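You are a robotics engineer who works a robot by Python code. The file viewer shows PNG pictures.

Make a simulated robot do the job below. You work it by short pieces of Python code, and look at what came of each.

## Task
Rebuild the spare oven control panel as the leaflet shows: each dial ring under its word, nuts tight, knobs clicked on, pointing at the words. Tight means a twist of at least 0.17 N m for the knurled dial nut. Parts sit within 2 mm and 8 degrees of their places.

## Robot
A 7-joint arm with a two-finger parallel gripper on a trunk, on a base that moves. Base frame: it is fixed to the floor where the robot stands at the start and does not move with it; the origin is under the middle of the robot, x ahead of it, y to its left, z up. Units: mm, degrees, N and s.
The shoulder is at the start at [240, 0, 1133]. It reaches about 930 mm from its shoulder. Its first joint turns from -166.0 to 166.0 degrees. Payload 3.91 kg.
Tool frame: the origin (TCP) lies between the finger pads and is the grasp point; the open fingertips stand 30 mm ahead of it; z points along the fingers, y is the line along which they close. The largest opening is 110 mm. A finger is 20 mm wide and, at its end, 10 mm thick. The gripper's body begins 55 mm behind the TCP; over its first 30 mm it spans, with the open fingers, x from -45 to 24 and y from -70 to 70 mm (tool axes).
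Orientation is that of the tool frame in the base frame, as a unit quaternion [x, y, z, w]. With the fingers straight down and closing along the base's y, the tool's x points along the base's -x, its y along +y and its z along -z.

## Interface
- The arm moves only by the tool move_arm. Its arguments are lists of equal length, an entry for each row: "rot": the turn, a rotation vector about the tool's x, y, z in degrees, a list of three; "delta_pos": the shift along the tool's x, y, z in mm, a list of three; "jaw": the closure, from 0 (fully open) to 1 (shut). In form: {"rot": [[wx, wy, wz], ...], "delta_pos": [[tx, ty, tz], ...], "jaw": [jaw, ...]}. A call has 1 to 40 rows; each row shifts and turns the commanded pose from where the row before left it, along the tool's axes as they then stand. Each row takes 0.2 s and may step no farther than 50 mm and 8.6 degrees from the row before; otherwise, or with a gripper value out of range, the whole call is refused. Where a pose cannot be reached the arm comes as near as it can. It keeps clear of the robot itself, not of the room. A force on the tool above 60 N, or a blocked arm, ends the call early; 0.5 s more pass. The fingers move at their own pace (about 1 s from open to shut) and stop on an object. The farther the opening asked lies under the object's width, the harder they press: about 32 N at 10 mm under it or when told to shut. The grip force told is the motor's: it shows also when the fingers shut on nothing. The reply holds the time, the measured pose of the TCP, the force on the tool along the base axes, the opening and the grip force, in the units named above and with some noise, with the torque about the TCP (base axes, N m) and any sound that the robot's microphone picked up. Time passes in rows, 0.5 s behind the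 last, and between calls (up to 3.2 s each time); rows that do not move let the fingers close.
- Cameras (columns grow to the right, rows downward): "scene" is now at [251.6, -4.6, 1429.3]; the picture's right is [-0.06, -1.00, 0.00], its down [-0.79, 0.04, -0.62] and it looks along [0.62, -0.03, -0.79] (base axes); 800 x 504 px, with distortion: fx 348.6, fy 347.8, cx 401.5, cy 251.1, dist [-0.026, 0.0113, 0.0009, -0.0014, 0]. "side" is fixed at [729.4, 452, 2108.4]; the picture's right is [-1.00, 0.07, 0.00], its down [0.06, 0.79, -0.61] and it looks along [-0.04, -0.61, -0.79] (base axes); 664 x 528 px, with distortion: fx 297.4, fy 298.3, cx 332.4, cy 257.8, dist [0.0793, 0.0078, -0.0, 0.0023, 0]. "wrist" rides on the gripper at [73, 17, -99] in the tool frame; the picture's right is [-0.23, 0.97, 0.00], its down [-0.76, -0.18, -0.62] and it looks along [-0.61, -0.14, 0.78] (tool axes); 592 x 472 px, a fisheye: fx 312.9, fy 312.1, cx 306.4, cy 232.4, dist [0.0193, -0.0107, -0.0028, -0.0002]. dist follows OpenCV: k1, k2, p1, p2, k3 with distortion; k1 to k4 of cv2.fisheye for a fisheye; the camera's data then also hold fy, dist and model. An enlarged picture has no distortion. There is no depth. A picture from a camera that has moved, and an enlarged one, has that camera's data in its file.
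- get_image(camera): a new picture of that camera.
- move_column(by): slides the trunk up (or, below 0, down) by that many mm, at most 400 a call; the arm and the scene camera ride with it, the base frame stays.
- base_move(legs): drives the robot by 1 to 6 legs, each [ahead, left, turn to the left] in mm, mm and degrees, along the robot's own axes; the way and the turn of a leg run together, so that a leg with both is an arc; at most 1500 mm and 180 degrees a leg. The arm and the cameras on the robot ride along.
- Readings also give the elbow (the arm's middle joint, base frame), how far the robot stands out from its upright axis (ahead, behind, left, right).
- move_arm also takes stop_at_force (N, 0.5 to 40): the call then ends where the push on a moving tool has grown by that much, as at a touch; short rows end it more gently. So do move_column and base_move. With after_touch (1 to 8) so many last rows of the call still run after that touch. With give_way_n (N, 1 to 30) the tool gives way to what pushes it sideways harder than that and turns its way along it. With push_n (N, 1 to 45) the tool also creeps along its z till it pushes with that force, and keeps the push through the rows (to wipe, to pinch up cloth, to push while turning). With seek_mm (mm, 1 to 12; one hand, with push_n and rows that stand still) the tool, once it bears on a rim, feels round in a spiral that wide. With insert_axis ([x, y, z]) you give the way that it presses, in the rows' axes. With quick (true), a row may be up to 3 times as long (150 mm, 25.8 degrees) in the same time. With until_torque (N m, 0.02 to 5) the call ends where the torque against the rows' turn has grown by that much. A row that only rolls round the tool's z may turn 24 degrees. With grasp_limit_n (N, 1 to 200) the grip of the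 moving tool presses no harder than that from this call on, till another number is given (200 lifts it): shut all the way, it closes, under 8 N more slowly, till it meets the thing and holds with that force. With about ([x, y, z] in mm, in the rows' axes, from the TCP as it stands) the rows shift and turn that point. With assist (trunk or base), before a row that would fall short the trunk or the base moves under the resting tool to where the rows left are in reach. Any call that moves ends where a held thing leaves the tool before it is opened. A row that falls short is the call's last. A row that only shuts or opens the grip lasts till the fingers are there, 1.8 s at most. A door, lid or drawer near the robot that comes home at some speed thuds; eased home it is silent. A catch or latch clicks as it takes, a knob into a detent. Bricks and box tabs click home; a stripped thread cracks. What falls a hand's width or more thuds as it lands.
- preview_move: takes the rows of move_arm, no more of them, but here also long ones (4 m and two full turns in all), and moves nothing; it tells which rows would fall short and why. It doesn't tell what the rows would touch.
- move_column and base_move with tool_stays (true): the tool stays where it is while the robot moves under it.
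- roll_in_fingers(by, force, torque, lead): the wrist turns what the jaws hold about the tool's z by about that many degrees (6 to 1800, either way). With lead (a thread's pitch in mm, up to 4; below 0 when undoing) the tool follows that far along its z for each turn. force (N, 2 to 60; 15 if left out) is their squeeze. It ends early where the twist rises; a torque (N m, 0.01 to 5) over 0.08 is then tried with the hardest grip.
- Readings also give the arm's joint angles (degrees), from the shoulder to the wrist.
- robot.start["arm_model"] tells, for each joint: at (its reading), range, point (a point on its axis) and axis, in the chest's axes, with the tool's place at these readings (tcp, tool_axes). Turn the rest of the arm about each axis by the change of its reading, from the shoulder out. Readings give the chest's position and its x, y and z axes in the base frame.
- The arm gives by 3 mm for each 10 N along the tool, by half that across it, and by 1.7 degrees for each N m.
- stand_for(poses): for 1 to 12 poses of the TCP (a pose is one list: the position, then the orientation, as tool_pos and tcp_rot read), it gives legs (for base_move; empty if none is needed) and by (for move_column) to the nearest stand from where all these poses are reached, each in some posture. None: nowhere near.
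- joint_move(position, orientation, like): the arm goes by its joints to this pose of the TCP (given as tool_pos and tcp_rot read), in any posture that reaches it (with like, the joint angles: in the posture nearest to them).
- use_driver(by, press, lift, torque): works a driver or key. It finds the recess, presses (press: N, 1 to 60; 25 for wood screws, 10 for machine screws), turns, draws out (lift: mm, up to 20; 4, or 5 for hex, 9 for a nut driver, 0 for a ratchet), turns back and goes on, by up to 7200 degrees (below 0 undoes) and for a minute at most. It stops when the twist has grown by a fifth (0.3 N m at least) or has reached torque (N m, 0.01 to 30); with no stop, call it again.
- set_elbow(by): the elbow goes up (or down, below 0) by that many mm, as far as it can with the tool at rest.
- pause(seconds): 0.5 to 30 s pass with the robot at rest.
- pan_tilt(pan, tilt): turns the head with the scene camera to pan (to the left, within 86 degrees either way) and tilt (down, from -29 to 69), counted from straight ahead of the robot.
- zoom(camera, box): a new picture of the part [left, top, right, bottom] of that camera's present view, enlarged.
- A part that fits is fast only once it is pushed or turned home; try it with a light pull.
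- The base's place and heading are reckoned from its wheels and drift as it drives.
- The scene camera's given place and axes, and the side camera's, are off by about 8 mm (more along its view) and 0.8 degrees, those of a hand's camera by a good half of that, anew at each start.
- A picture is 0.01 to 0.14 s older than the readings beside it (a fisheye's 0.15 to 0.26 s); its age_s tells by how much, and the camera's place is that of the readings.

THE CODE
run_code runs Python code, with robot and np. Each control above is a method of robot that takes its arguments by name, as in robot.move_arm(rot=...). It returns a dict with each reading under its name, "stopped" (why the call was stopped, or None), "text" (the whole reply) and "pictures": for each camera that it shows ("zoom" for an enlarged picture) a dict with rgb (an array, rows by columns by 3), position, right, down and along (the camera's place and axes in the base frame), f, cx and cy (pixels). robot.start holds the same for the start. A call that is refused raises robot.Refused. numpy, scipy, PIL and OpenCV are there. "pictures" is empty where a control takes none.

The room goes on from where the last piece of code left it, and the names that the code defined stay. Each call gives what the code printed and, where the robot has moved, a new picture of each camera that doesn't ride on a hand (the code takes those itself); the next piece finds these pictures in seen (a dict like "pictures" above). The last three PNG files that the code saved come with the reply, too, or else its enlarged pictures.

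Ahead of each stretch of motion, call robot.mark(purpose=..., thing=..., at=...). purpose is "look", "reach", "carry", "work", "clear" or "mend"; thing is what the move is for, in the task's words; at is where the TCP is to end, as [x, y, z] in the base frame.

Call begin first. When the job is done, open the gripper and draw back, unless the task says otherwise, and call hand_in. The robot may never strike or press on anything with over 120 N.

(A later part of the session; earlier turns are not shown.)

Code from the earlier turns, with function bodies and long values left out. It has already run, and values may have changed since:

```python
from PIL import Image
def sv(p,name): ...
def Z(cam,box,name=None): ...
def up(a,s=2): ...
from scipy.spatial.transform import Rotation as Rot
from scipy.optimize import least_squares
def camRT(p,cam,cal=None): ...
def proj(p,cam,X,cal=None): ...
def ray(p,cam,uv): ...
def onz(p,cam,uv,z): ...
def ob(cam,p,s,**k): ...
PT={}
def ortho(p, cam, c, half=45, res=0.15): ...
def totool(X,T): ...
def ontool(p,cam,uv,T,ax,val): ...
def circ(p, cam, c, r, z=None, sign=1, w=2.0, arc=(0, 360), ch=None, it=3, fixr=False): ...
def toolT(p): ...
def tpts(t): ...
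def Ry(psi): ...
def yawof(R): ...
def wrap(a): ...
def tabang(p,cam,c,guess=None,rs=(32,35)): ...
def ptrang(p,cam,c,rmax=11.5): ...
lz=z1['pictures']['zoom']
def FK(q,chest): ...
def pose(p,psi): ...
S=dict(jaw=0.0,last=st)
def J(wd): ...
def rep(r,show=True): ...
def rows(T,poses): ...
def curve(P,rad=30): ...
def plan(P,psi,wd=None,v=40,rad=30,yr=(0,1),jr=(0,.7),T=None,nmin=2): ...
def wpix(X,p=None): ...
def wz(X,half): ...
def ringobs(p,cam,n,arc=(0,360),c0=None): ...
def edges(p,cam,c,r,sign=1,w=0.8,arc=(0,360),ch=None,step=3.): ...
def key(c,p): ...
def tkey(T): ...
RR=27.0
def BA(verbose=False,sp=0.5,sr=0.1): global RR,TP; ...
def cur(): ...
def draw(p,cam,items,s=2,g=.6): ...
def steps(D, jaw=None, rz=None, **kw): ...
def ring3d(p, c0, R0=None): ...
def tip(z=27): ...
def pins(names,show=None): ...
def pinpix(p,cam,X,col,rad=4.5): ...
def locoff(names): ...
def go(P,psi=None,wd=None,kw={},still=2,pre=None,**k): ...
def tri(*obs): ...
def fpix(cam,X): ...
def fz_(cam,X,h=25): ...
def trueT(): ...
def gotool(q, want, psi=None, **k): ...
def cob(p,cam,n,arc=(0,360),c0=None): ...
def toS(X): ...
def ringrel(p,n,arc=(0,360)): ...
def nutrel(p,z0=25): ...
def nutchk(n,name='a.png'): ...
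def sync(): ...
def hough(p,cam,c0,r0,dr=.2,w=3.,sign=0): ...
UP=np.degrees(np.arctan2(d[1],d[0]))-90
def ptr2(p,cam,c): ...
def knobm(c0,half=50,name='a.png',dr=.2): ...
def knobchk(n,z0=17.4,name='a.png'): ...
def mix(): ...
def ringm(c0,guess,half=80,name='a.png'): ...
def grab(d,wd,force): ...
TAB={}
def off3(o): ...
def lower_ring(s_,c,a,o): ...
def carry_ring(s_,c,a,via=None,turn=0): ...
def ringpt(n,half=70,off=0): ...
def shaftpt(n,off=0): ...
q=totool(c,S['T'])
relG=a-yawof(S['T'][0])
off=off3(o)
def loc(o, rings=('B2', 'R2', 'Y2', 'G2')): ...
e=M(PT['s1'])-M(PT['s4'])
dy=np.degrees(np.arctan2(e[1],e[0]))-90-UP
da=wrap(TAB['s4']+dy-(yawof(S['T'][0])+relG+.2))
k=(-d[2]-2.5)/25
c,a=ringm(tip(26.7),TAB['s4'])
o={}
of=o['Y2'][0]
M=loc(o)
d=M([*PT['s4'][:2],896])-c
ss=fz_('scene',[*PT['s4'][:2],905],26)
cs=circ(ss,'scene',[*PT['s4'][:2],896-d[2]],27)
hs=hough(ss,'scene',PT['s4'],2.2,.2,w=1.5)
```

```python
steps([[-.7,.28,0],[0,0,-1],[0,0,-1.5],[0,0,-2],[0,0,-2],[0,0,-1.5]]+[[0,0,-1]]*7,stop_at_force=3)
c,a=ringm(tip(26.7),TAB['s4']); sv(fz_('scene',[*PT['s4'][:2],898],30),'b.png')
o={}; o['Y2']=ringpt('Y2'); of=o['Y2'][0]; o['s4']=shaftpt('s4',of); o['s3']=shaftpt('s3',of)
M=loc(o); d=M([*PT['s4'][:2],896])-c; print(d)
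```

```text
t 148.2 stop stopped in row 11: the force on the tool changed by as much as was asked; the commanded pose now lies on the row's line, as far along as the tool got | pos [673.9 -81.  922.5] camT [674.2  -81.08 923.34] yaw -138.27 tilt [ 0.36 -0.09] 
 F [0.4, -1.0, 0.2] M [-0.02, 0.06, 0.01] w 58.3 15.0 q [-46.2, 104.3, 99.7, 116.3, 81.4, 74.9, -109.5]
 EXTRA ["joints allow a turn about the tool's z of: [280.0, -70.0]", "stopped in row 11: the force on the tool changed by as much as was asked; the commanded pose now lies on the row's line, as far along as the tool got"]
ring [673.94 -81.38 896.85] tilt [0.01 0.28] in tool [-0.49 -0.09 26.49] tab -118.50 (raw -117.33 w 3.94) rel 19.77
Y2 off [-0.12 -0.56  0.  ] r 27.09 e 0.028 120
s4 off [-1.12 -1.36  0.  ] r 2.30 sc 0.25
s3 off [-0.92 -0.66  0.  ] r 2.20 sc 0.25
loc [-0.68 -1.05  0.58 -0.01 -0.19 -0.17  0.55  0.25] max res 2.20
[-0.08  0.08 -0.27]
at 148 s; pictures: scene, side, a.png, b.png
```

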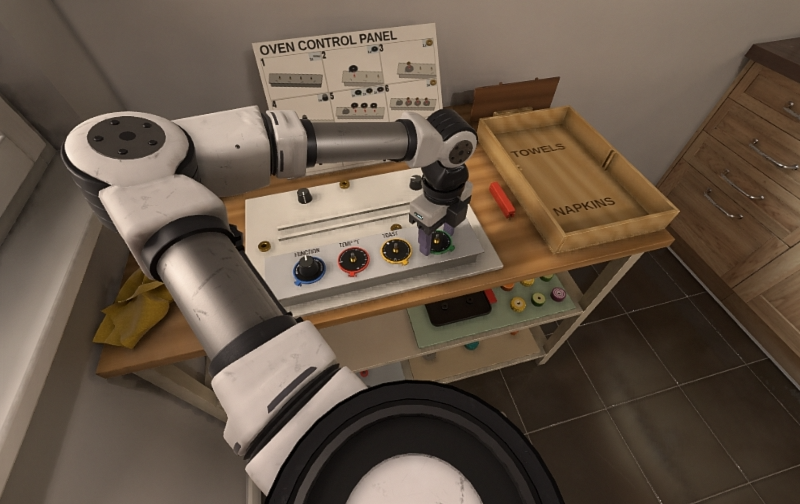

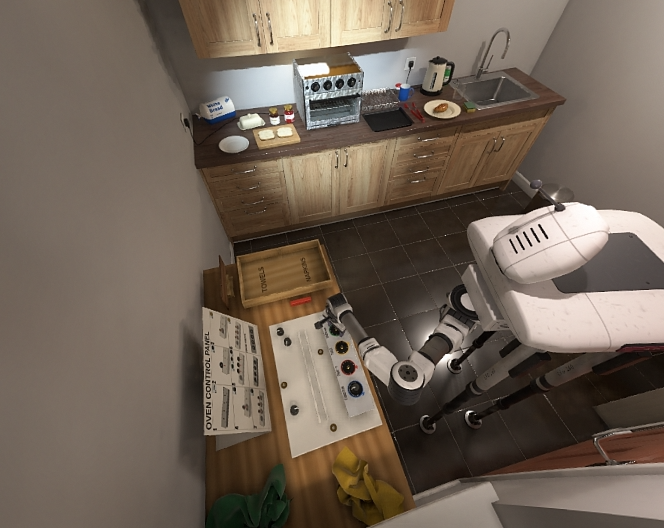

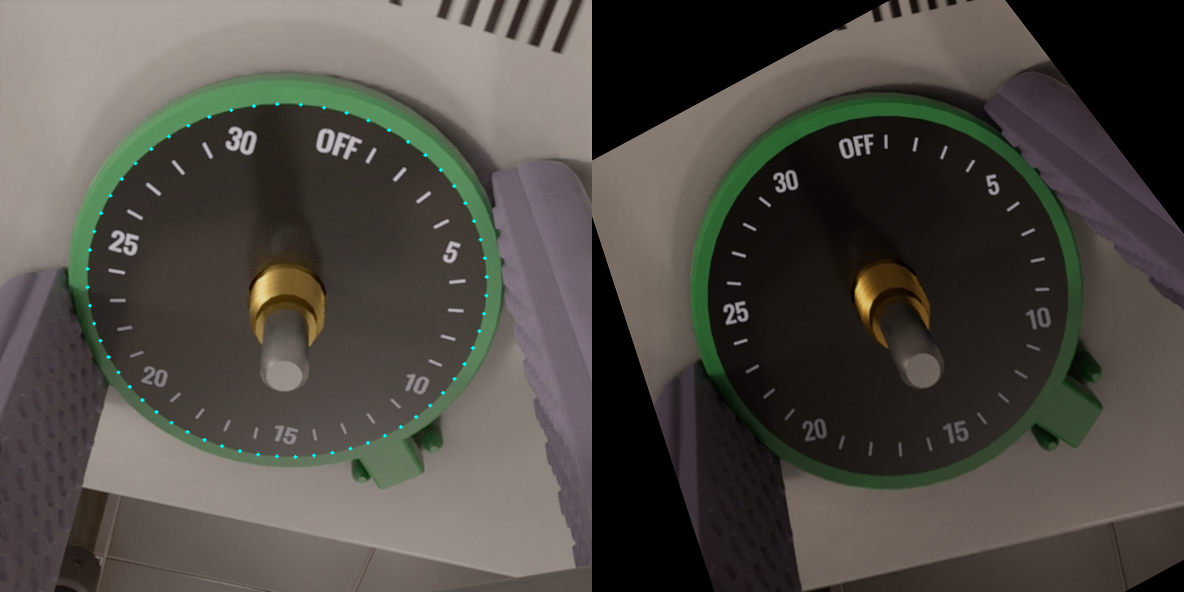

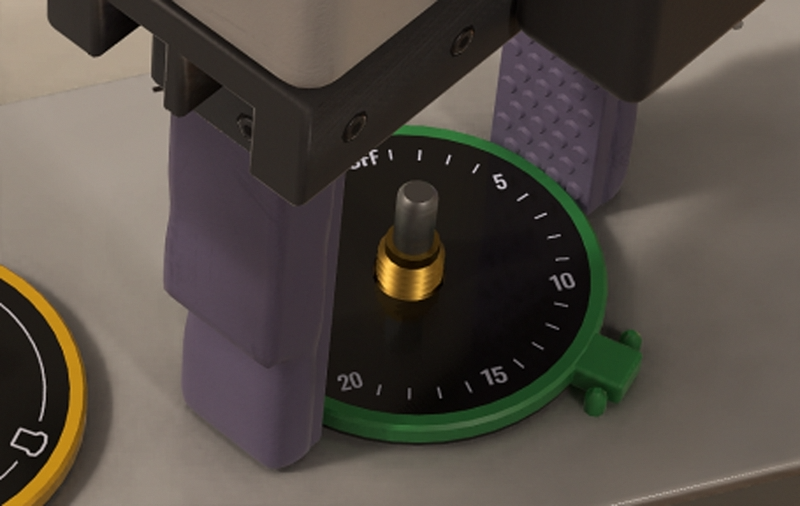

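```python
robot.mark(purpose='clear',thing='green TIMER dial ring',at=S['last']['tool_pos'])
steps([[0,0,0]],jaw=J(68))
def nutm(c0,name='a.png',w=3.5):
    p=wz(c0,50); sc,c,r=hough(p,'wrist',c0,6.13,.1,w=w); best=None
    for sg_ in (1,-1):
        x=circ(p,'wrist',c,r,sign=sg_,w=.25,it=1)
        if best is None or x[3]/(x[2]+.01)>best[3]/(best[2]+.01): best=x
    c,r,e,k=best; t=camRT(p,'wrist')[1]; c3=t+(c-t)*6.133/r
    print('nut',c,'sc %.2f r %.3f e %.4f n %d'%(sc,r,e,k),'in tool',totool(c,S['T']),'by size',totool(c3,S['T']))
    Image.fromarray(draw(p,'wrist',[(c,r,(255,0,0)),(c,11.85,(0,0,255))],1)).save(name); return c,c3
def check(n,r0,cam='scene'):
    p=fz_(cam,PT[n],26); h=hough(p,cam,PT[n],r0,.1,w=3); print('check',n,h[0].round(2),h[1]-PT[n]); return h[0]>.12 and np.linalg.norm(h[1]-PT[n])<2,p
c,c3=nutm(PT['n4'],'c.png'); assert np.linalg.norm(c-PT['n4'])<3
t=mix(); n=PT['n4']
robot.mark(purpose='reach',thing='knurled dial nut',at=[n[0],n[1],884])
go([[t[0],t[1],968],[n[0],n[1],962],[n[0],n[1],898]],190,37,rad=32,yr=(0.15,0.75),jr=(0.2,0.7))
c,c3=nutm(n)
sr=fz_('scene',[*PT['s4'][:2],898],30); sv(sr,'b.png'); print(circ(sr,'scene',[*PT['s4'][:2],896],27),hough(sr,'scene',PT['s4'],2.2,.2,w=1.5),PT['s4'])
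```

```text
t 149.2 stop None | pos [673.6 -81.  921.8] camT [675.24 -80.57 921.61] yaw -138.13 tilt [ 0.22 -0.1 ] 
 F [-0.2, 1.2, 0.0] M [-0.01, 0.0, 0.01] w 68.0 0.0 q [-46.4, 104.3, 99.7, 116.3, 81.4, 74.9, -109.4]
 EXTRA ['mean force: [0.34, -0.16, -0.01]', "joints allow a turn about the tool's z of: [280.0, -70.0]"]
numpy/_core/fromnumeric.py:3860: RuntimeWarning: Mean of empty slice.
  return _methods._mean(a, axis=axis, dtype=dtype,
numpy/_core/_methods.py:144: RuntimeWarning: invalid value encountered in scalar divide
  ret = ret.dtype.type(ret / rcount)
nut [743.82  -3.6  858.98] sc 0.06 r 6.030 e nan n 0 in tool [102.32 -11.8   62.76] by size [102.87 -12.36  65.56]
aim [745.72  -4.1  898.  ] 190 rows 11
t 151.4 stop None | pos [744.8  -4.6 897.6] camT [746.98  -5.3  897.13] yaw -169.84 tilt [-0.02  0.15] 
 F [-0.7, -0.7, -0.4] M [-0.04, 0.0, -0.03] w 38.3 0.1 q [-49.4, 98.6, 101.2, 102.4, 83.9, 77.4, -61.7]
 EXTRA ['mean force: [0.38, -0.08, 0.34]', "joints allow a turn about the tool's z of: [230.0, -120.0]"]
 elbow [499.6, 248.5, 1176.1] [847.0, 340.0, 340.0, 340.0]
nut [746.88  -5.19 858.98] sc 0.22 r 6.077 e 0.0049 n 98 in tool [-0.08 -0.02 38.15] by size [-0.73 -0.21 39.43]
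(array([674.23, -80.21, 896.  ]), np.float64(27.080682640503895), np.float64(0.018851996776799496), 120) (np.float64(0.24351825421968884), array([674.64, -80.74, 914.3 ]), np.float64(2.3000000000000003)) [674.44 -80.24 914.3 ]
at 151 s; pictures: scene, side, c.png, a.png, b.png
```

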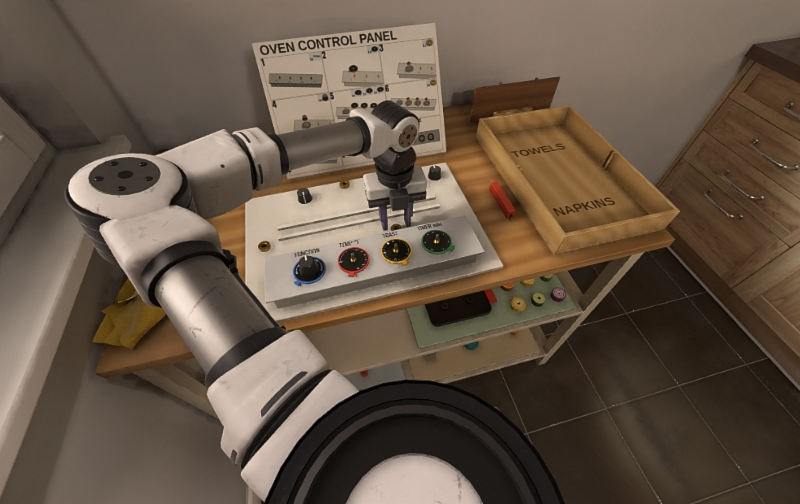

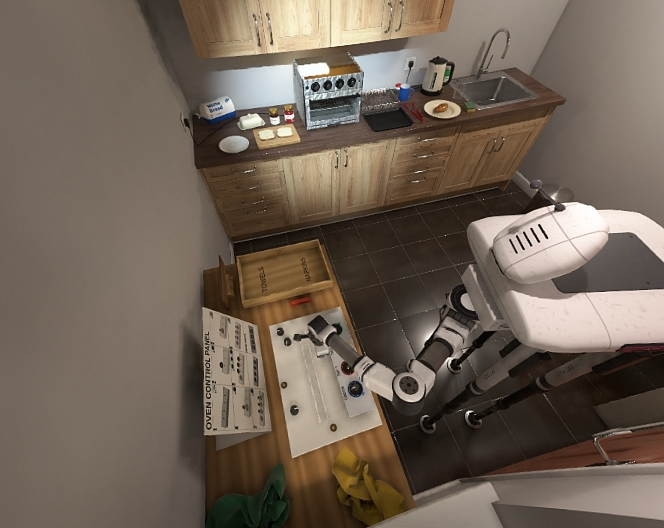

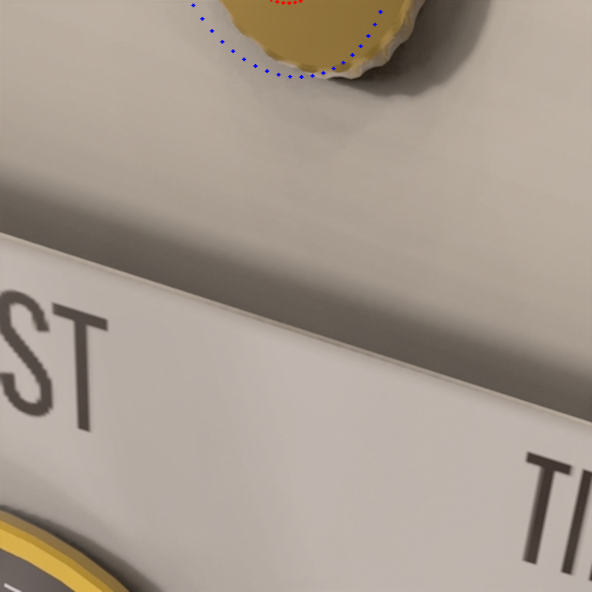

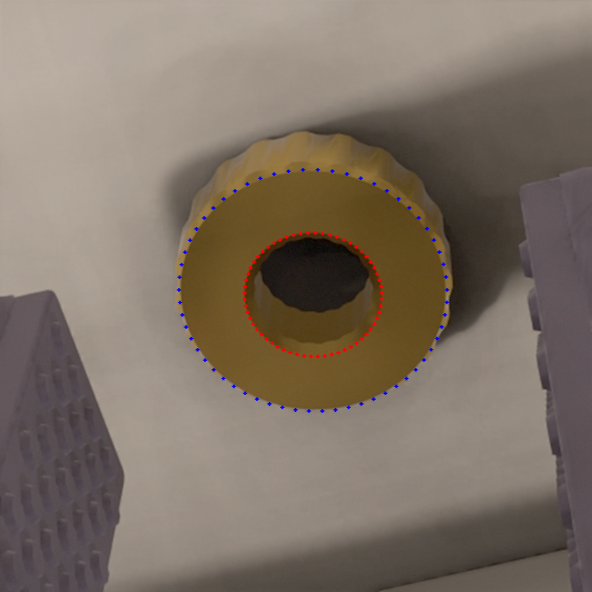

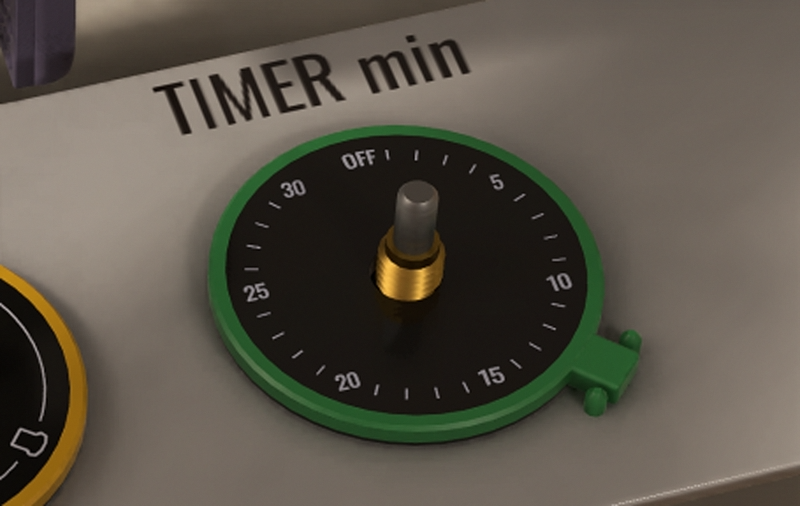

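```python
PT['G2']=np.r_[PT['s4'][:2]+[-.45,.5],896.]; PT['Y2']=np.array([656.4,-1.17,896.]); PT['R2']=np.array([638.5,79.25,896.])
RN={'s1':'B2','s2':'R2','s3':'Y2','s4':'G2'}
def take_nut(c3,s_,psi,via=955):
    grab(gotool(totool(c3,S['T']),[0,0,25.0]),10,16)
    c,c3=nutm(tip(25),'b.png',2.5); q=totool(c3,S['T']); assert 22<S['last']['grip_width']<26 and np.linalg.norm(q-[0,0,25])<1.8
    t=mix(); e=PT[s_]-Ry(psi)@q*[1,1,0]
    P=[[t[0],t[1],via],[e[0],e[1],972],[e[0],e[1],952.5]]; k=dict(rad=35,yr=(.22,.95))
    pv=robot.preview_move(**plan(P,psi,**k))['text']; assert 'every row' in pv, pv
    robot.mark(purpose='carry',thing='knurled dial nut',at=[e[0],e[1],933])
    go(P,psi,**k)
    return nut_aim(s_)
def shaft_from_ring(s_,name='c.png'):
    n=RN[s_]; p=wz(PT[n],78); cr,e,k=ringrel(p,n); print('ring',cr-PT[n],'in tool',totool(cr,S['T']),'e %.3f'%e,k)
    sh=cr+PT[s_]-PT[n]
    Image.fromarray(draw(p,'wrist',[(cr,27,(0,255,255)),(sh,2.2,(255,0,0))],2)).save(name); return sh,cr
def nut_aim(s_):
    c,c3=nutm(tip(25),'b.png',2.5); sh,cr=shaft_from_ring(s_)
    d,p,uv=shaftpt(s_,sh-PT[s_]); print('shaft-nut by ring',sh-c3,'by shaft top',PT[s_]+d-c3)
    return sh,c3
sh,c3=take_nut(c3,'s4',125)
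```

```text
t 154.0 stop None | pos [744.8  -3.1 883.7] camT [746.56  -3.36 882.55] yaw -169.82 tilt [-0.03  0.19] 
 F [-0.3, 0.3, 0.5] M [0.0, 0.02, 0.02] w 24.3 14.5 q [-49.3, 97.7, 102.5, 102.4, 85.2, 76.4, -61.9]
 EXTRA ['mean force: [-0.07, 0.18, 0.03]', "joints allow a turn about the tool's z of: [230.0, -110.0]"]
nut [746.62  -3.13 857.55] sc 0.24 r 6.150 e 0.0102 n 102 in tool [ 0.1  -0.13 25.  ] by size [ 0.29 -0.08 24.66]
aim [674.22 -80.05 952.5 ] 125 rows 16
t 157.3 stop None | pos [671.6 -80.7 950.7] camT [672.46 -81.16 951.77] yaw 124.90 tilt [-0.01  0.06] 
 F [0.4, -0.6, -0.3] M [0.0, -0.03, 0.02] w 24.3 14.3 q [-47.6, 100.2, 92.4, 116.3, 82.0, 83.4, -12.8]
 EXTRA ['mean force: [-0.08, -0.51, -0.47]', "joints allow a turn about the tool's z of: [180.0, -160.0]"]
 elbow [507.1, 238.9, 1193.7] [732.0, 340.0, 340.0, 340.0]
nut [672.62 -81.15 926.77] sc 0.25 r 6.145 e 0.0140 n 119 in tool [ 0.1  -0.13 25.  ] by size [ 0.24 -0.09 24.75]
ring [ 0.24 -1.59 -0.48] in tool [ 1.21 -1.33 56.25] e 0.015 73
s4 off [ 0.34 -0.29 -0.48] r 2.00 sc 0.10
shaft-nut by ring [  2.02  -0.55 -13.2 ] by shaft top [  2.12   0.75 -13.2 ]
at 157 s; pictures: scene, side, b.png, c.png
```

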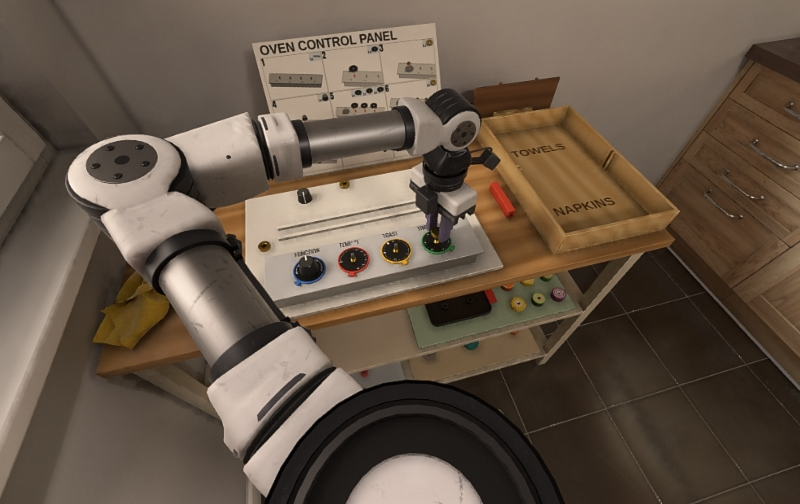

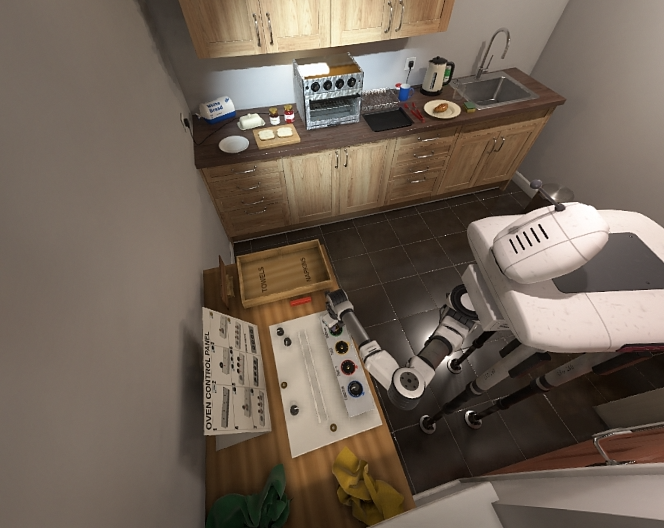

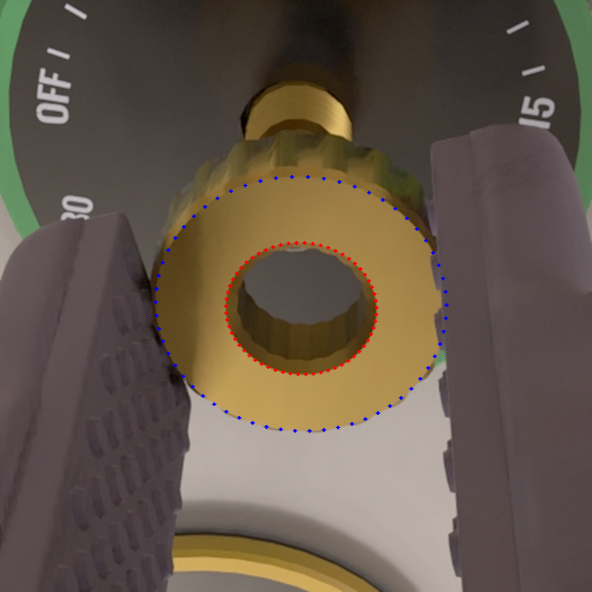

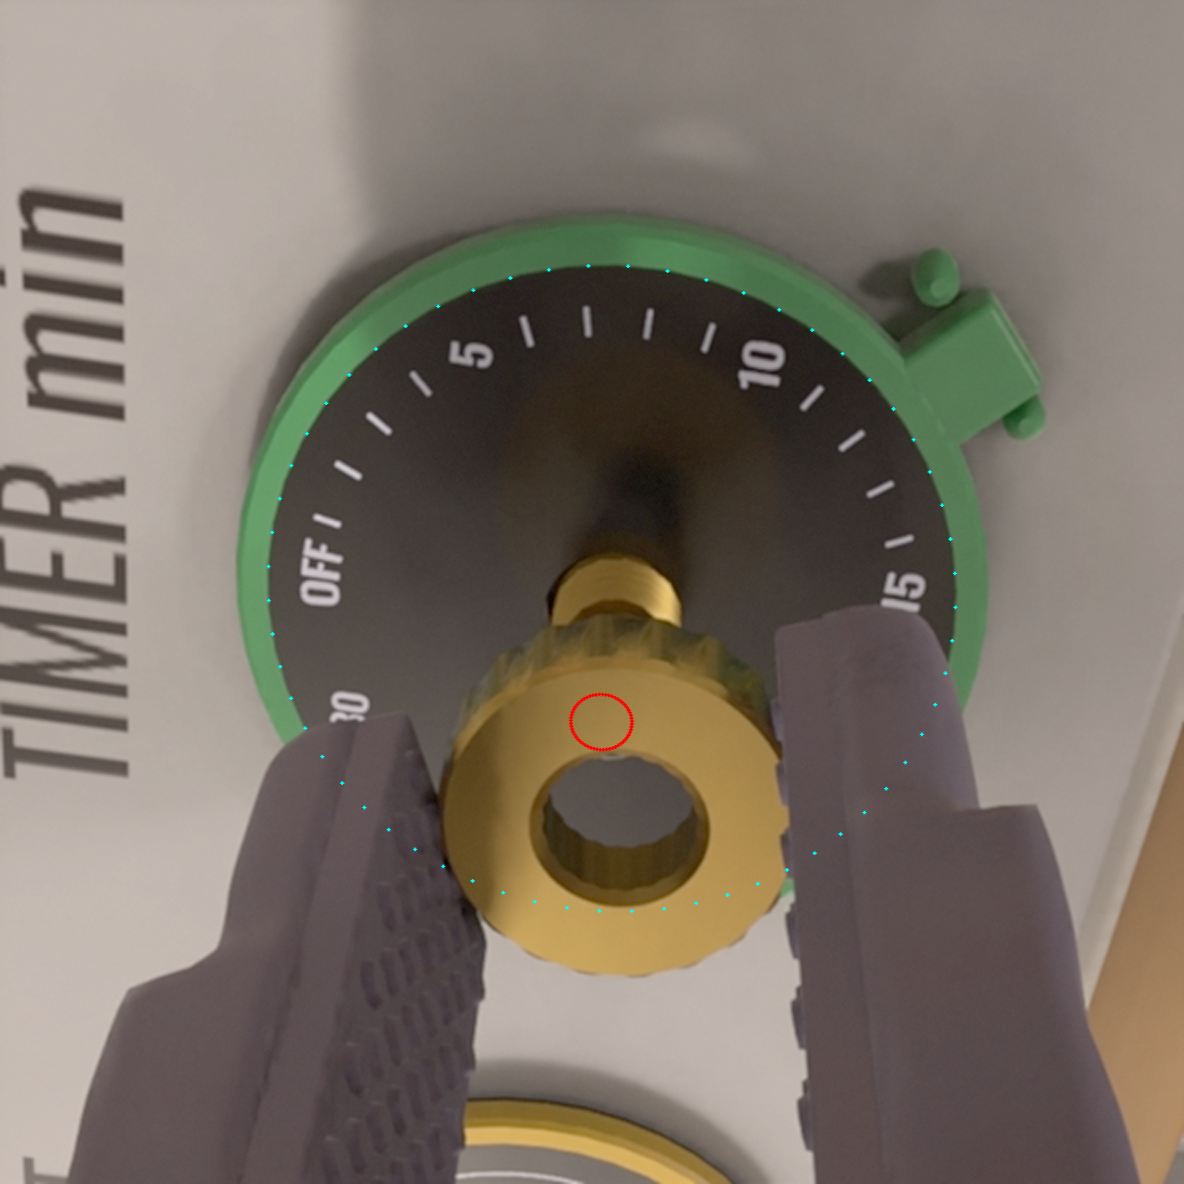

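```python
PT['G2']=np.r_[PT['s4'][:2]+[.1,.5],896.]
def nut_state(s_):
    c,c3=nutm(tip(25),'b.png',2.5); sh,cr=shaft_from_ring(s_,'a.png'); print('nut - ring',c3-cr,'shaft in tool',totool(sh,S['T'])); return c3,cr
def lower_nut(s_,d):
    h=-d[2]+18.3-11.9; k=(h-3)/15; print('to go',h); assert np.linalg.norm(d[:2])<3.5
    steps([[d[0],d[1],-1.5*k],[0,0,-3.5*k],[0,0,-4.5*k],[0,0,-3.5*k],[0,0,-2*k]]+[[0,0,-1]]*8,stop_at_force=3)
    return nut_state(s_)
c3,cr=lower_nut('s4',np.array([1.35,-.55,-13.2]))
```

```text
to go 19.6
t 159.8 stop stopped in row 10: the force on the tool changed by as much as was asked; the commanded pose now lies on the row's line, as far along as the tool got | pos [674.2 -80.6 933.4] camT [673.06 -82.06 932.39] yaw 124.91 tilt [0.06 0.18] 
 F [0.7, 0.3, -0.1] M [0.05, -0.04, -0.02] w 24.3 14.0 q [-47.1, 98.9, 94.6, 116.1, 84.1, 82.0, -13.1]
 EXTRA ["joints allow a turn about the tool's z of: [180.0, -160.0]", "stopped in row 10: the force on the tool changed by as much as was asked; the commanded pose now lies on the row's line, as far along as the tool got"]
nut [673.1  -81.91 907.39] sc 0.24 r 6.136 e 0.0054 n 110 in tool [-0.05 -0.05 25.  ] by size [-0.02 -0.04 24.94]
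ring [-1.18 -1.51 -0.71] in tool [-0.42 -0.61 37.1 ] e 0.015 84
nut - ring [-0.25 -0.69 12.15] shaft in tool [-0.1  -0.29 18.8 ]
at 160 s; pictures: scene, side, b.png, a.png
```

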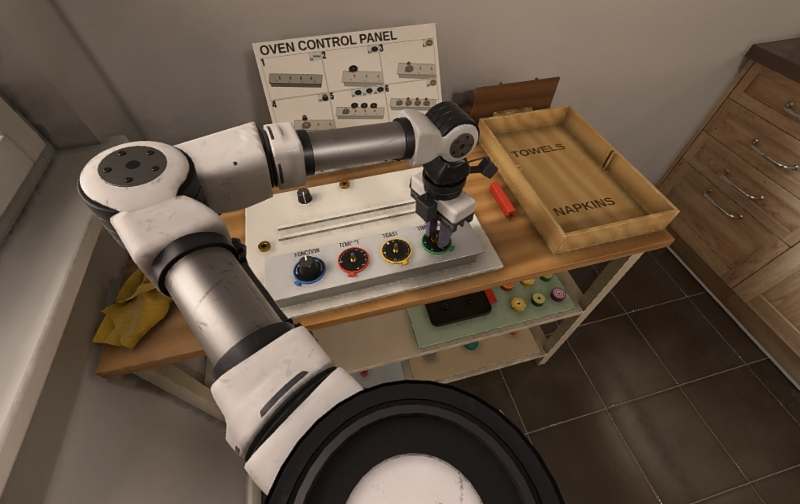

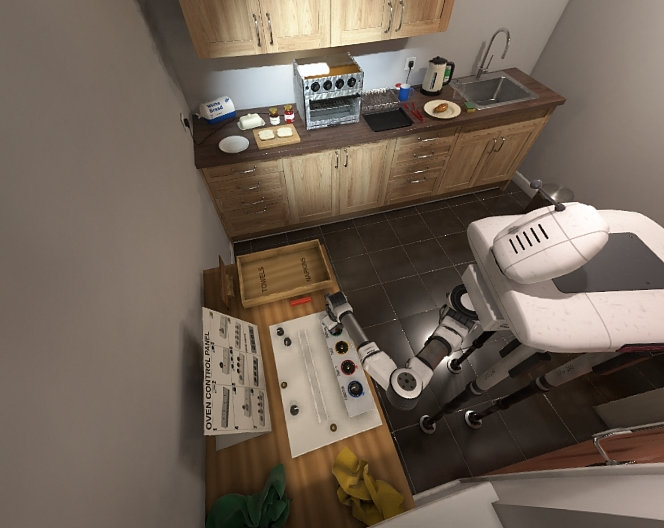

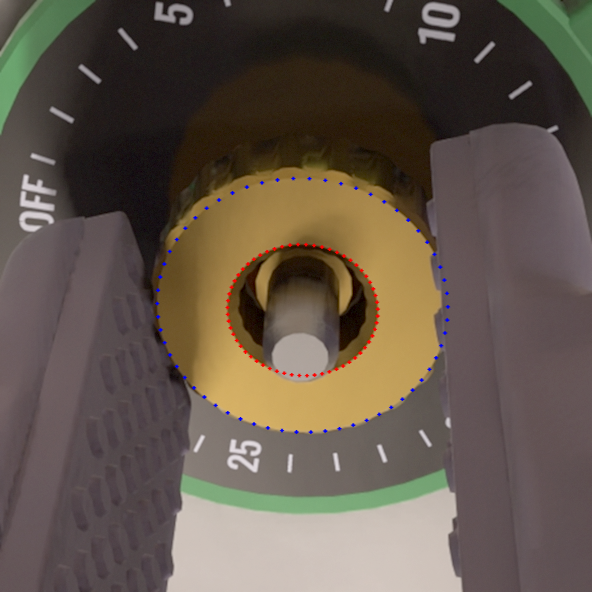

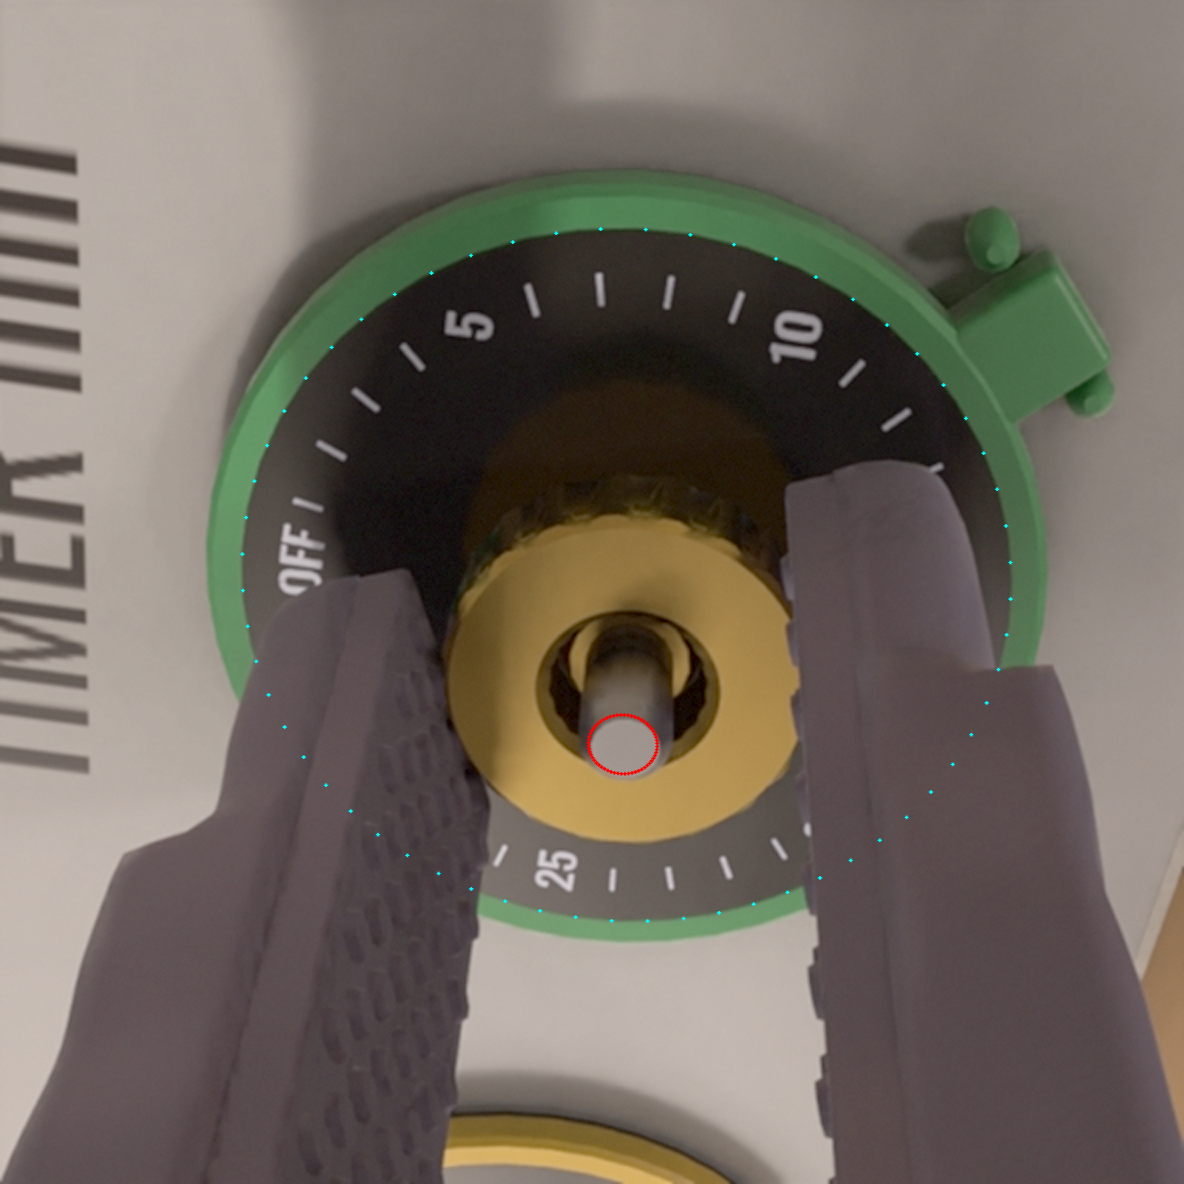

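```python
def tighten(s_):
    robot.mark(purpose='work',thing='knurled dial nut',at=[*PT[s_][:2],929])
    r=robot.roll_in_fingers(by=1350,force=15,torque=0.25,lead=1.5); rep(r); print(r['elbow'],r['chest position']); sync()
    return nut_state(s_)
c3,cr=tighten('s4')
```

```text
t 215.3 stop the twist at the wrist rose to the torque asked for | pos [674.1 -81.2 926.6] camT [675.42 -81.13 926.85] yaw -141.73 tilt [-0.58 -0.12] 
 F [-0.4, -0.7, -0.4] M [0.02, -0.02, 0.02] w 38.1 0.1 q [-43.9, 113.6, 105.9, 115.5, 73.3, 66.7, -102.8]
 EXTRA ['mean force: [0.23, 0.12, 0.04]', 'fingers rolled: 1100.0', 'strokes: 10', 'stopped: the twist at the wrist rose to the torque asked for']
[504.0, 207.4, 1264.8] [139.9, -1.5, 1130.8]
psi 218.27115632388987
nut [674.26 -81.59 901.85] sc 0.23 r 6.193 e 0.0045 n 100 in tool [-0.97 -0.25 25.01] by size [-0.28 -0.04 23.79]
ring [ 0.3  -1.16 -0.6 ] in tool [-0.02 -0.39 31.45] e 0.015 82
nut - ring [ 0.1  -0.42  7.67] shaft in tool [-0.58 -0.15 13.16]
at 215 s; pictures: scene, side, b.png, a.png
```

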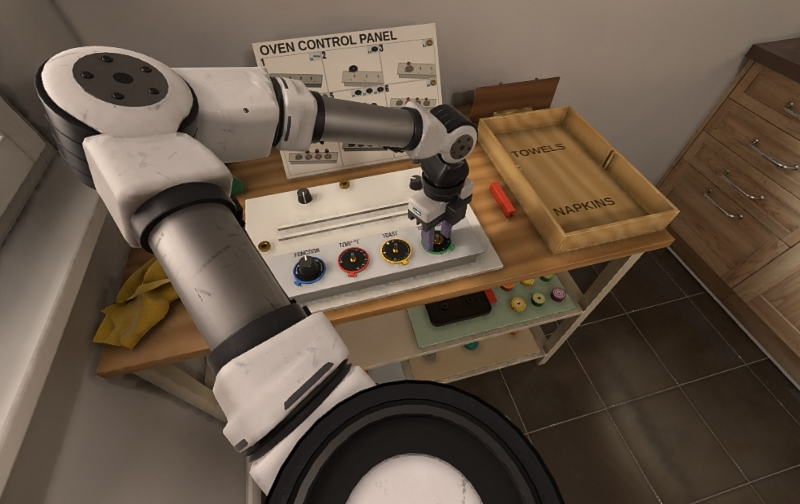

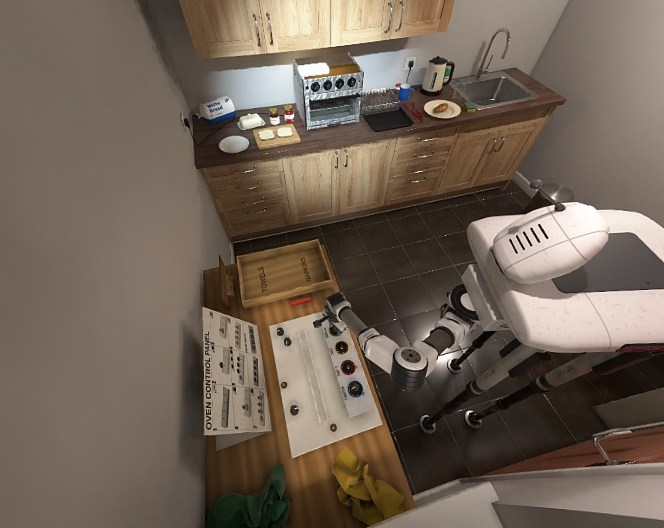

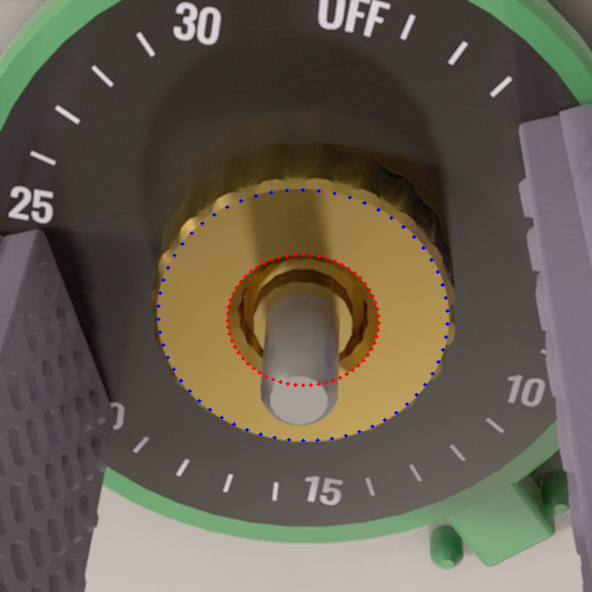

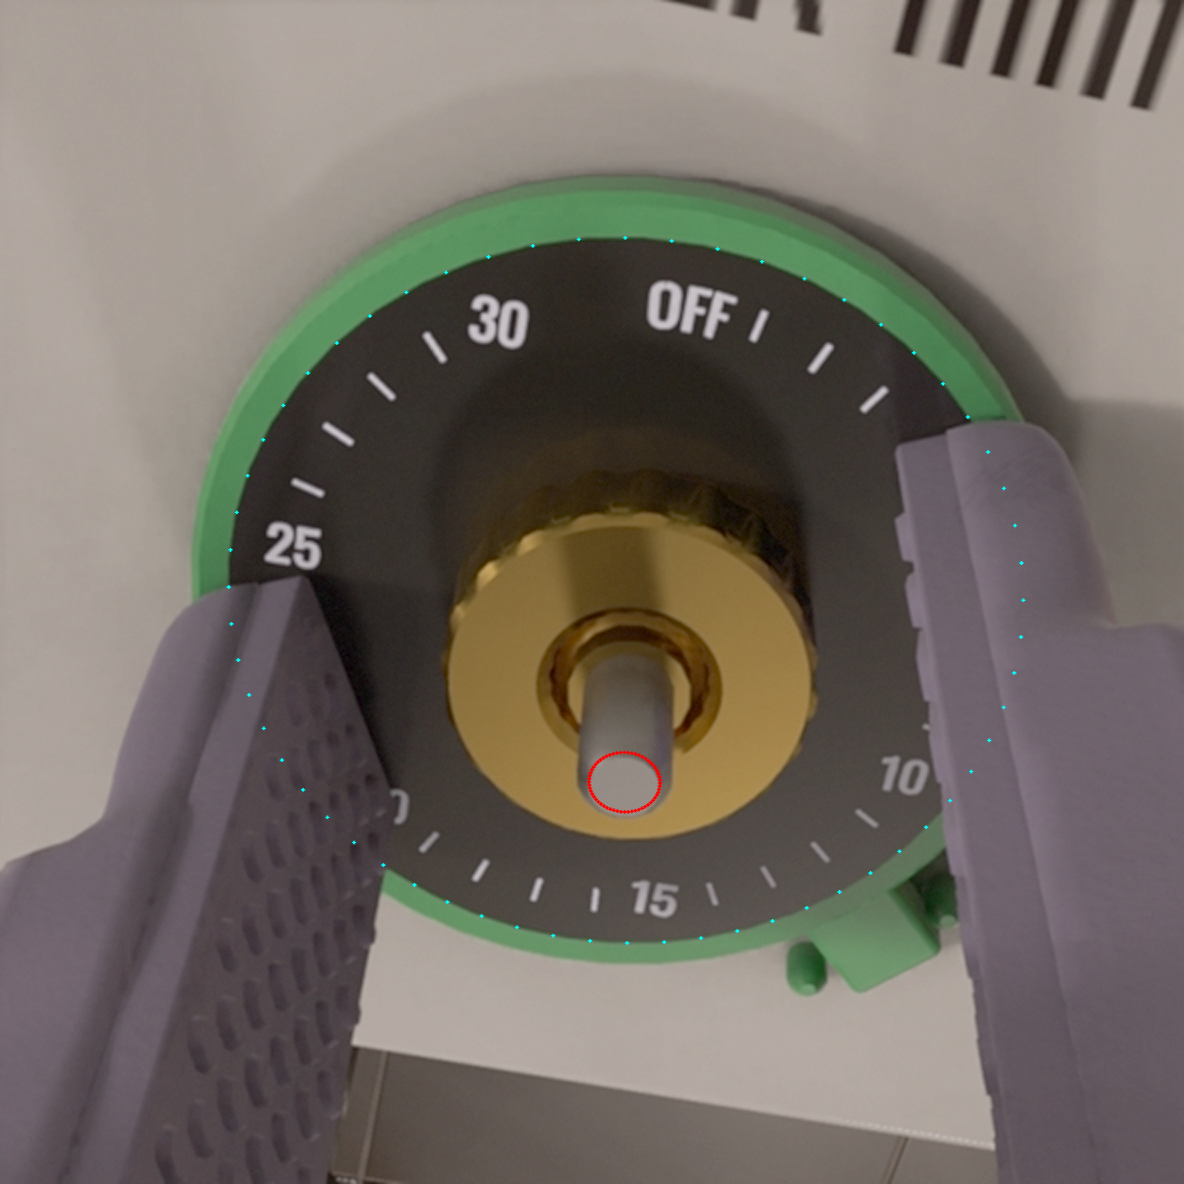

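```python
ls=Z('side',[180,290,350,450]); Image.fromarray(draw(ls,'side',[(PT[n],12,(255,0,0)) for n in ['n2','n3','k2','k4']]+[([884.9,-56.9,874.5],12,(255,0,0))],2,.8)).save('a.png')
```

```text
at 215 s; pictures: a.png
```

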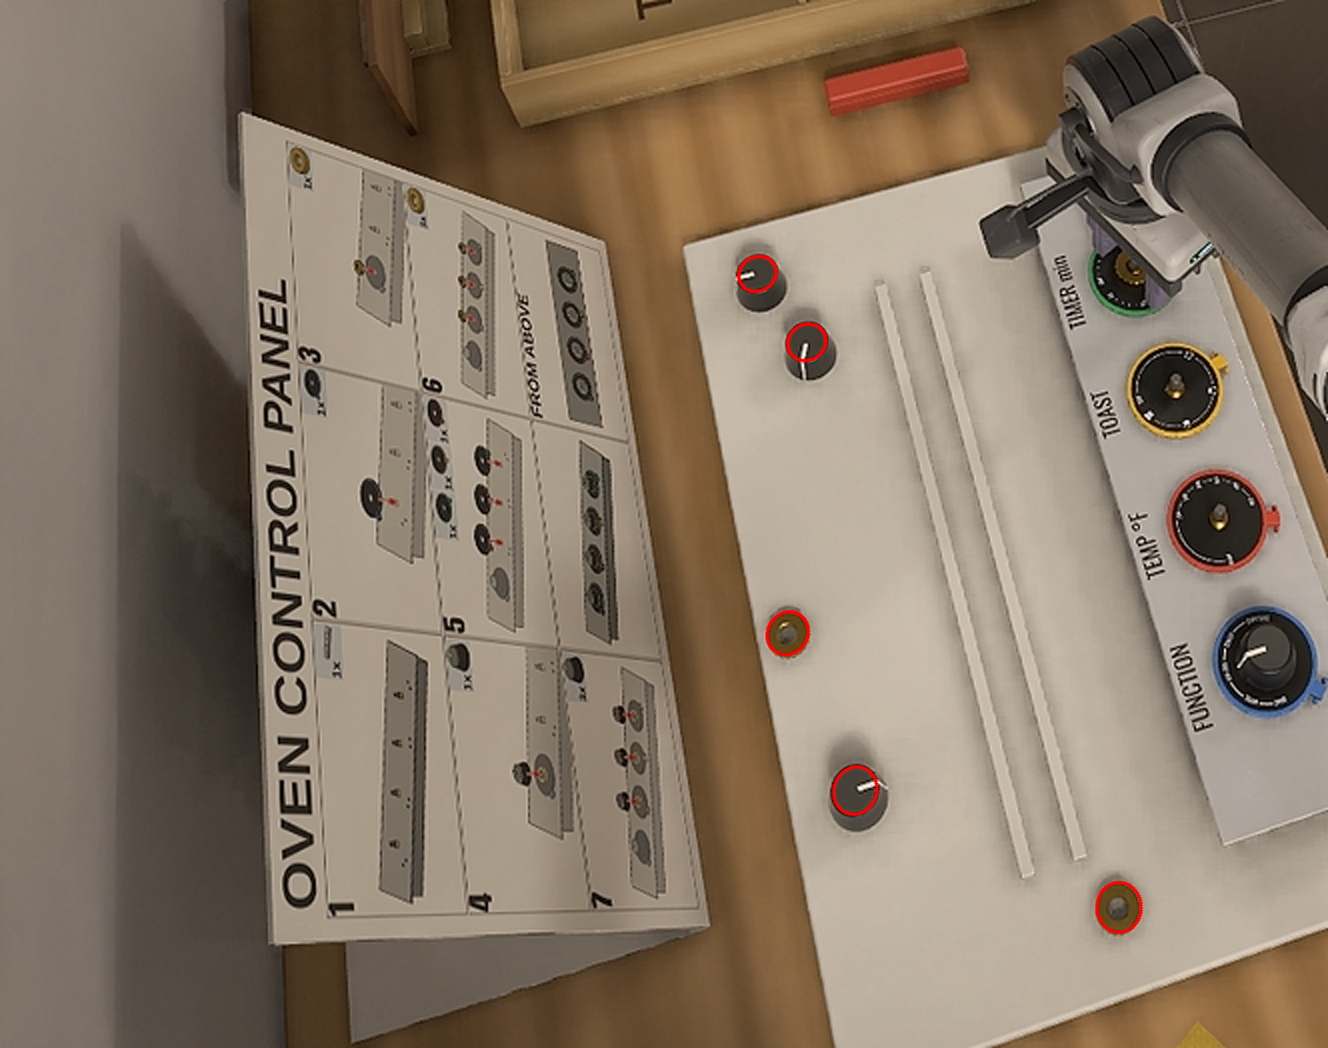

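```python
L=[tri((lz,'scene',a_),(ls,'side',(np.array(b_)+.5)/2-.5)) for a_,b_ in [((112,87),(270,943)),((651,27),(241,114)),((219,489),(709,926)),((682,408),(604,241))]]
print(np.array(L)); nl=np.cross(L[1]-L[0],L[2]-L[0]); nl/=np.linalg.norm(nl); nl*=-np.sign(nl[0]); print(nl)
PT['k3']=np.array([884.9,-56.9,874.5])
def clr(p,psi):
    pts=[((x,y,z),0) for x in (-45,30) for y in (-70,70) for z in (-55,-120)]+[((85,20,-114),35),((0,0,-205),75)]
    return min((np.array(p)+Ry(psi)@np.array(q)-L[2])@nl-r for q,r in pts)
for n,z in [('n3',884),('k2',892),('k3',892),('k4',892)]:
    print(n,[(psi,int(clr([*PT[n][:2],z],psi))) for psi in range(0,241,30)])
```

```text
[[1084.02  292.15 1103.5 ]
 [1170.85 -117.87 1103.26]
 [ 937.01  260.51  843.04]
 [1024.59 -149.35  844.44]]
[-0.85 -0.18  0.5 ]
n3 [(0, 59), (30, 53), (60, 38), (90, 42), (120, 44), (150, 49), (180, 35), (210, 28), (240, 42)]
k2 [(0, 81), (30, 76), (60, 61), (90, 64), (120, 66), (150, 72), (180, 58), (210, 51), (240, 64)]
k3 [(0, 102), (30, 97), (60, 82), (90, 85), (120, 87), (150, 93), (180, 79), (210, 72), (240, 85)]
k4 [(0, 83), (30, 78), (60, 63), (90, 66), (120, 68), (150, 74), (180, 60), (210, 53), (240, 66)]
at 215 s; pictures: none, as the robot has not moved
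```

```python
PT['G2']=np.r_[PT['s4'][:2]+[.08,.55],896.]
t=mix(); n=PT['n3']; P=[[t[0],t[1],975],[n[0]-5,n[1]-5,945],[n[0],n[1],898]]; k=dict(rad=32,yr=(0.12,0.85),jr=(0.2,0.7))
pv=robot.preview_move(**plan(P,150,38,**k))['text']; assert 'every row' in pv, pv
robot.mark(purpose='reach',thing='knurled dial nut',at=[n[0],n[1],884])
go(P,150,38,**k)
c,c3=nutm(n)
```

```text
aim [895.16 114.18 898.  ] 150 rows 16
t 218.6 stop None | pos [894.7 114.6 896. ] camT [895.06 114.15 896.99] yaw 150.07 tilt [-0.12  0.31] 
 F [0.3, 0.8, 0.7] M [-0.01, 0.01, 0.02] w 38.1 0.0 q [-38.2, 93.0, 100.9, 57.6, 81.8, 82.7, 11.3]
 EXTRA ['mean force: [0.05, 0.35, -0.03]', "joints allow a turn about the tool's z of: [160.0, -180.0]"]
 elbow [545.3, 196.3, 1143.9] [974.0, 340.0, 340.0, 340.0]
nut [896.22 113.47 858.99] sc 0.25 r 6.145 e 0.0049 n 117 in tool [ 1.52  0.14 38.  ] by size [ 1.65  0.19 37.73]
at 219 s; pictures: scene, side, a.png
```

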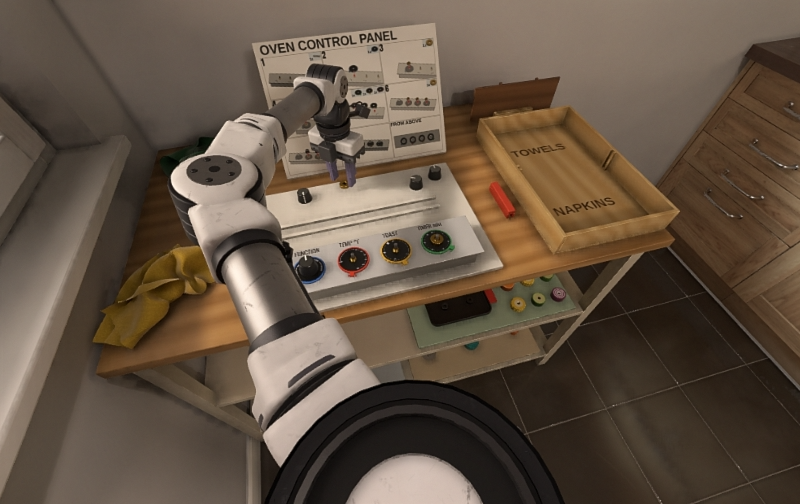

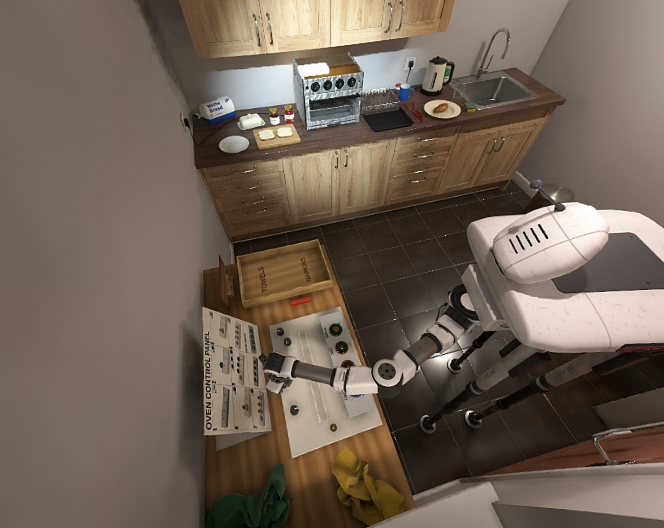

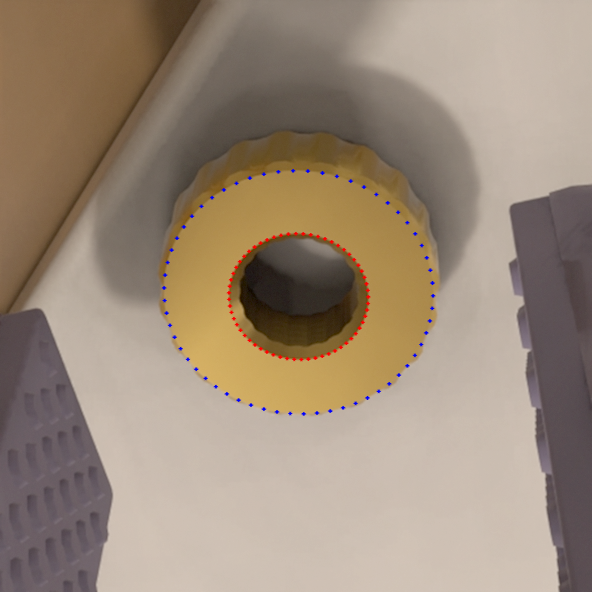

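```python
sh,c3=take_nut(c3+[-.2,.1,.4],'s3',105,via=945)
```

```text
t 221.1 stop None | pos [894.9 113.5 885.1] camT [894.91 112.99 884.05] yaw 149.96 tilt [-0.2   0.39] 
 F [-1.1, 0.4, 0.4] M [-0.01, 0.02, -0.01] w 24.2 14.5 q [-37.8, 92.1, 101.4, 57.2, 82.2, 81.8, 11.3]
 EXTRA ['mean force: [0.13, -0.09, -0.03]', "joints allow a turn about the tool's z of: [160.0, -180.0]"]
nut [895.15 112.86 859.05] sc 0.25 r 6.096 e 0.0051 n 120 in tool [ 0.44  0.1  25.  ] by size [ 0.01 -0.03 25.76]
aim [656.17  -0.56 952.5 ] 105 rows 13
t 223.8 stop None | pos [655.9  -1.1 951.3] camT [657.27  -1.71 951.76] yaw 105.22 tilt [ 0.07 -0.42] 
 F [0.4, -0.3, 0.0] M [0.0, 0.01, 0.0] w 24.2 14.6 q [-60.5, 101.7, 92.8, 120.8, 81.0, 81.3, 15.4]
 EXTRA ['mean force: [0.1, -0.13, -0.48]', "joints allow a turn about the tool's z of: [150.0, -190.0]"]
 elbow [443.3, 289.6, 1204.2] [717.0, 340.0, 361.0, 340.0]
nut [657.32  -2.35 926.76] sc 0.25 r 6.068 e 0.0109 n 120 in tool [ 0.44  0.1  25.  ] by size [-0.31 -0.13 26.37]
ring [ 0.89 -0.26 -0.39] in tool [-0.68 -0.13 56.15] e 0.015 73
s3 off [ 0.99  0.54 -0.39] r 2.00 sc 0.22
shaft-nut by ring [ -0.26   0.74 -11.46] by shaft top [ -0.16   1.54 -11.46]
at 224 s; pictures: scene, side, b.png, c.png
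```

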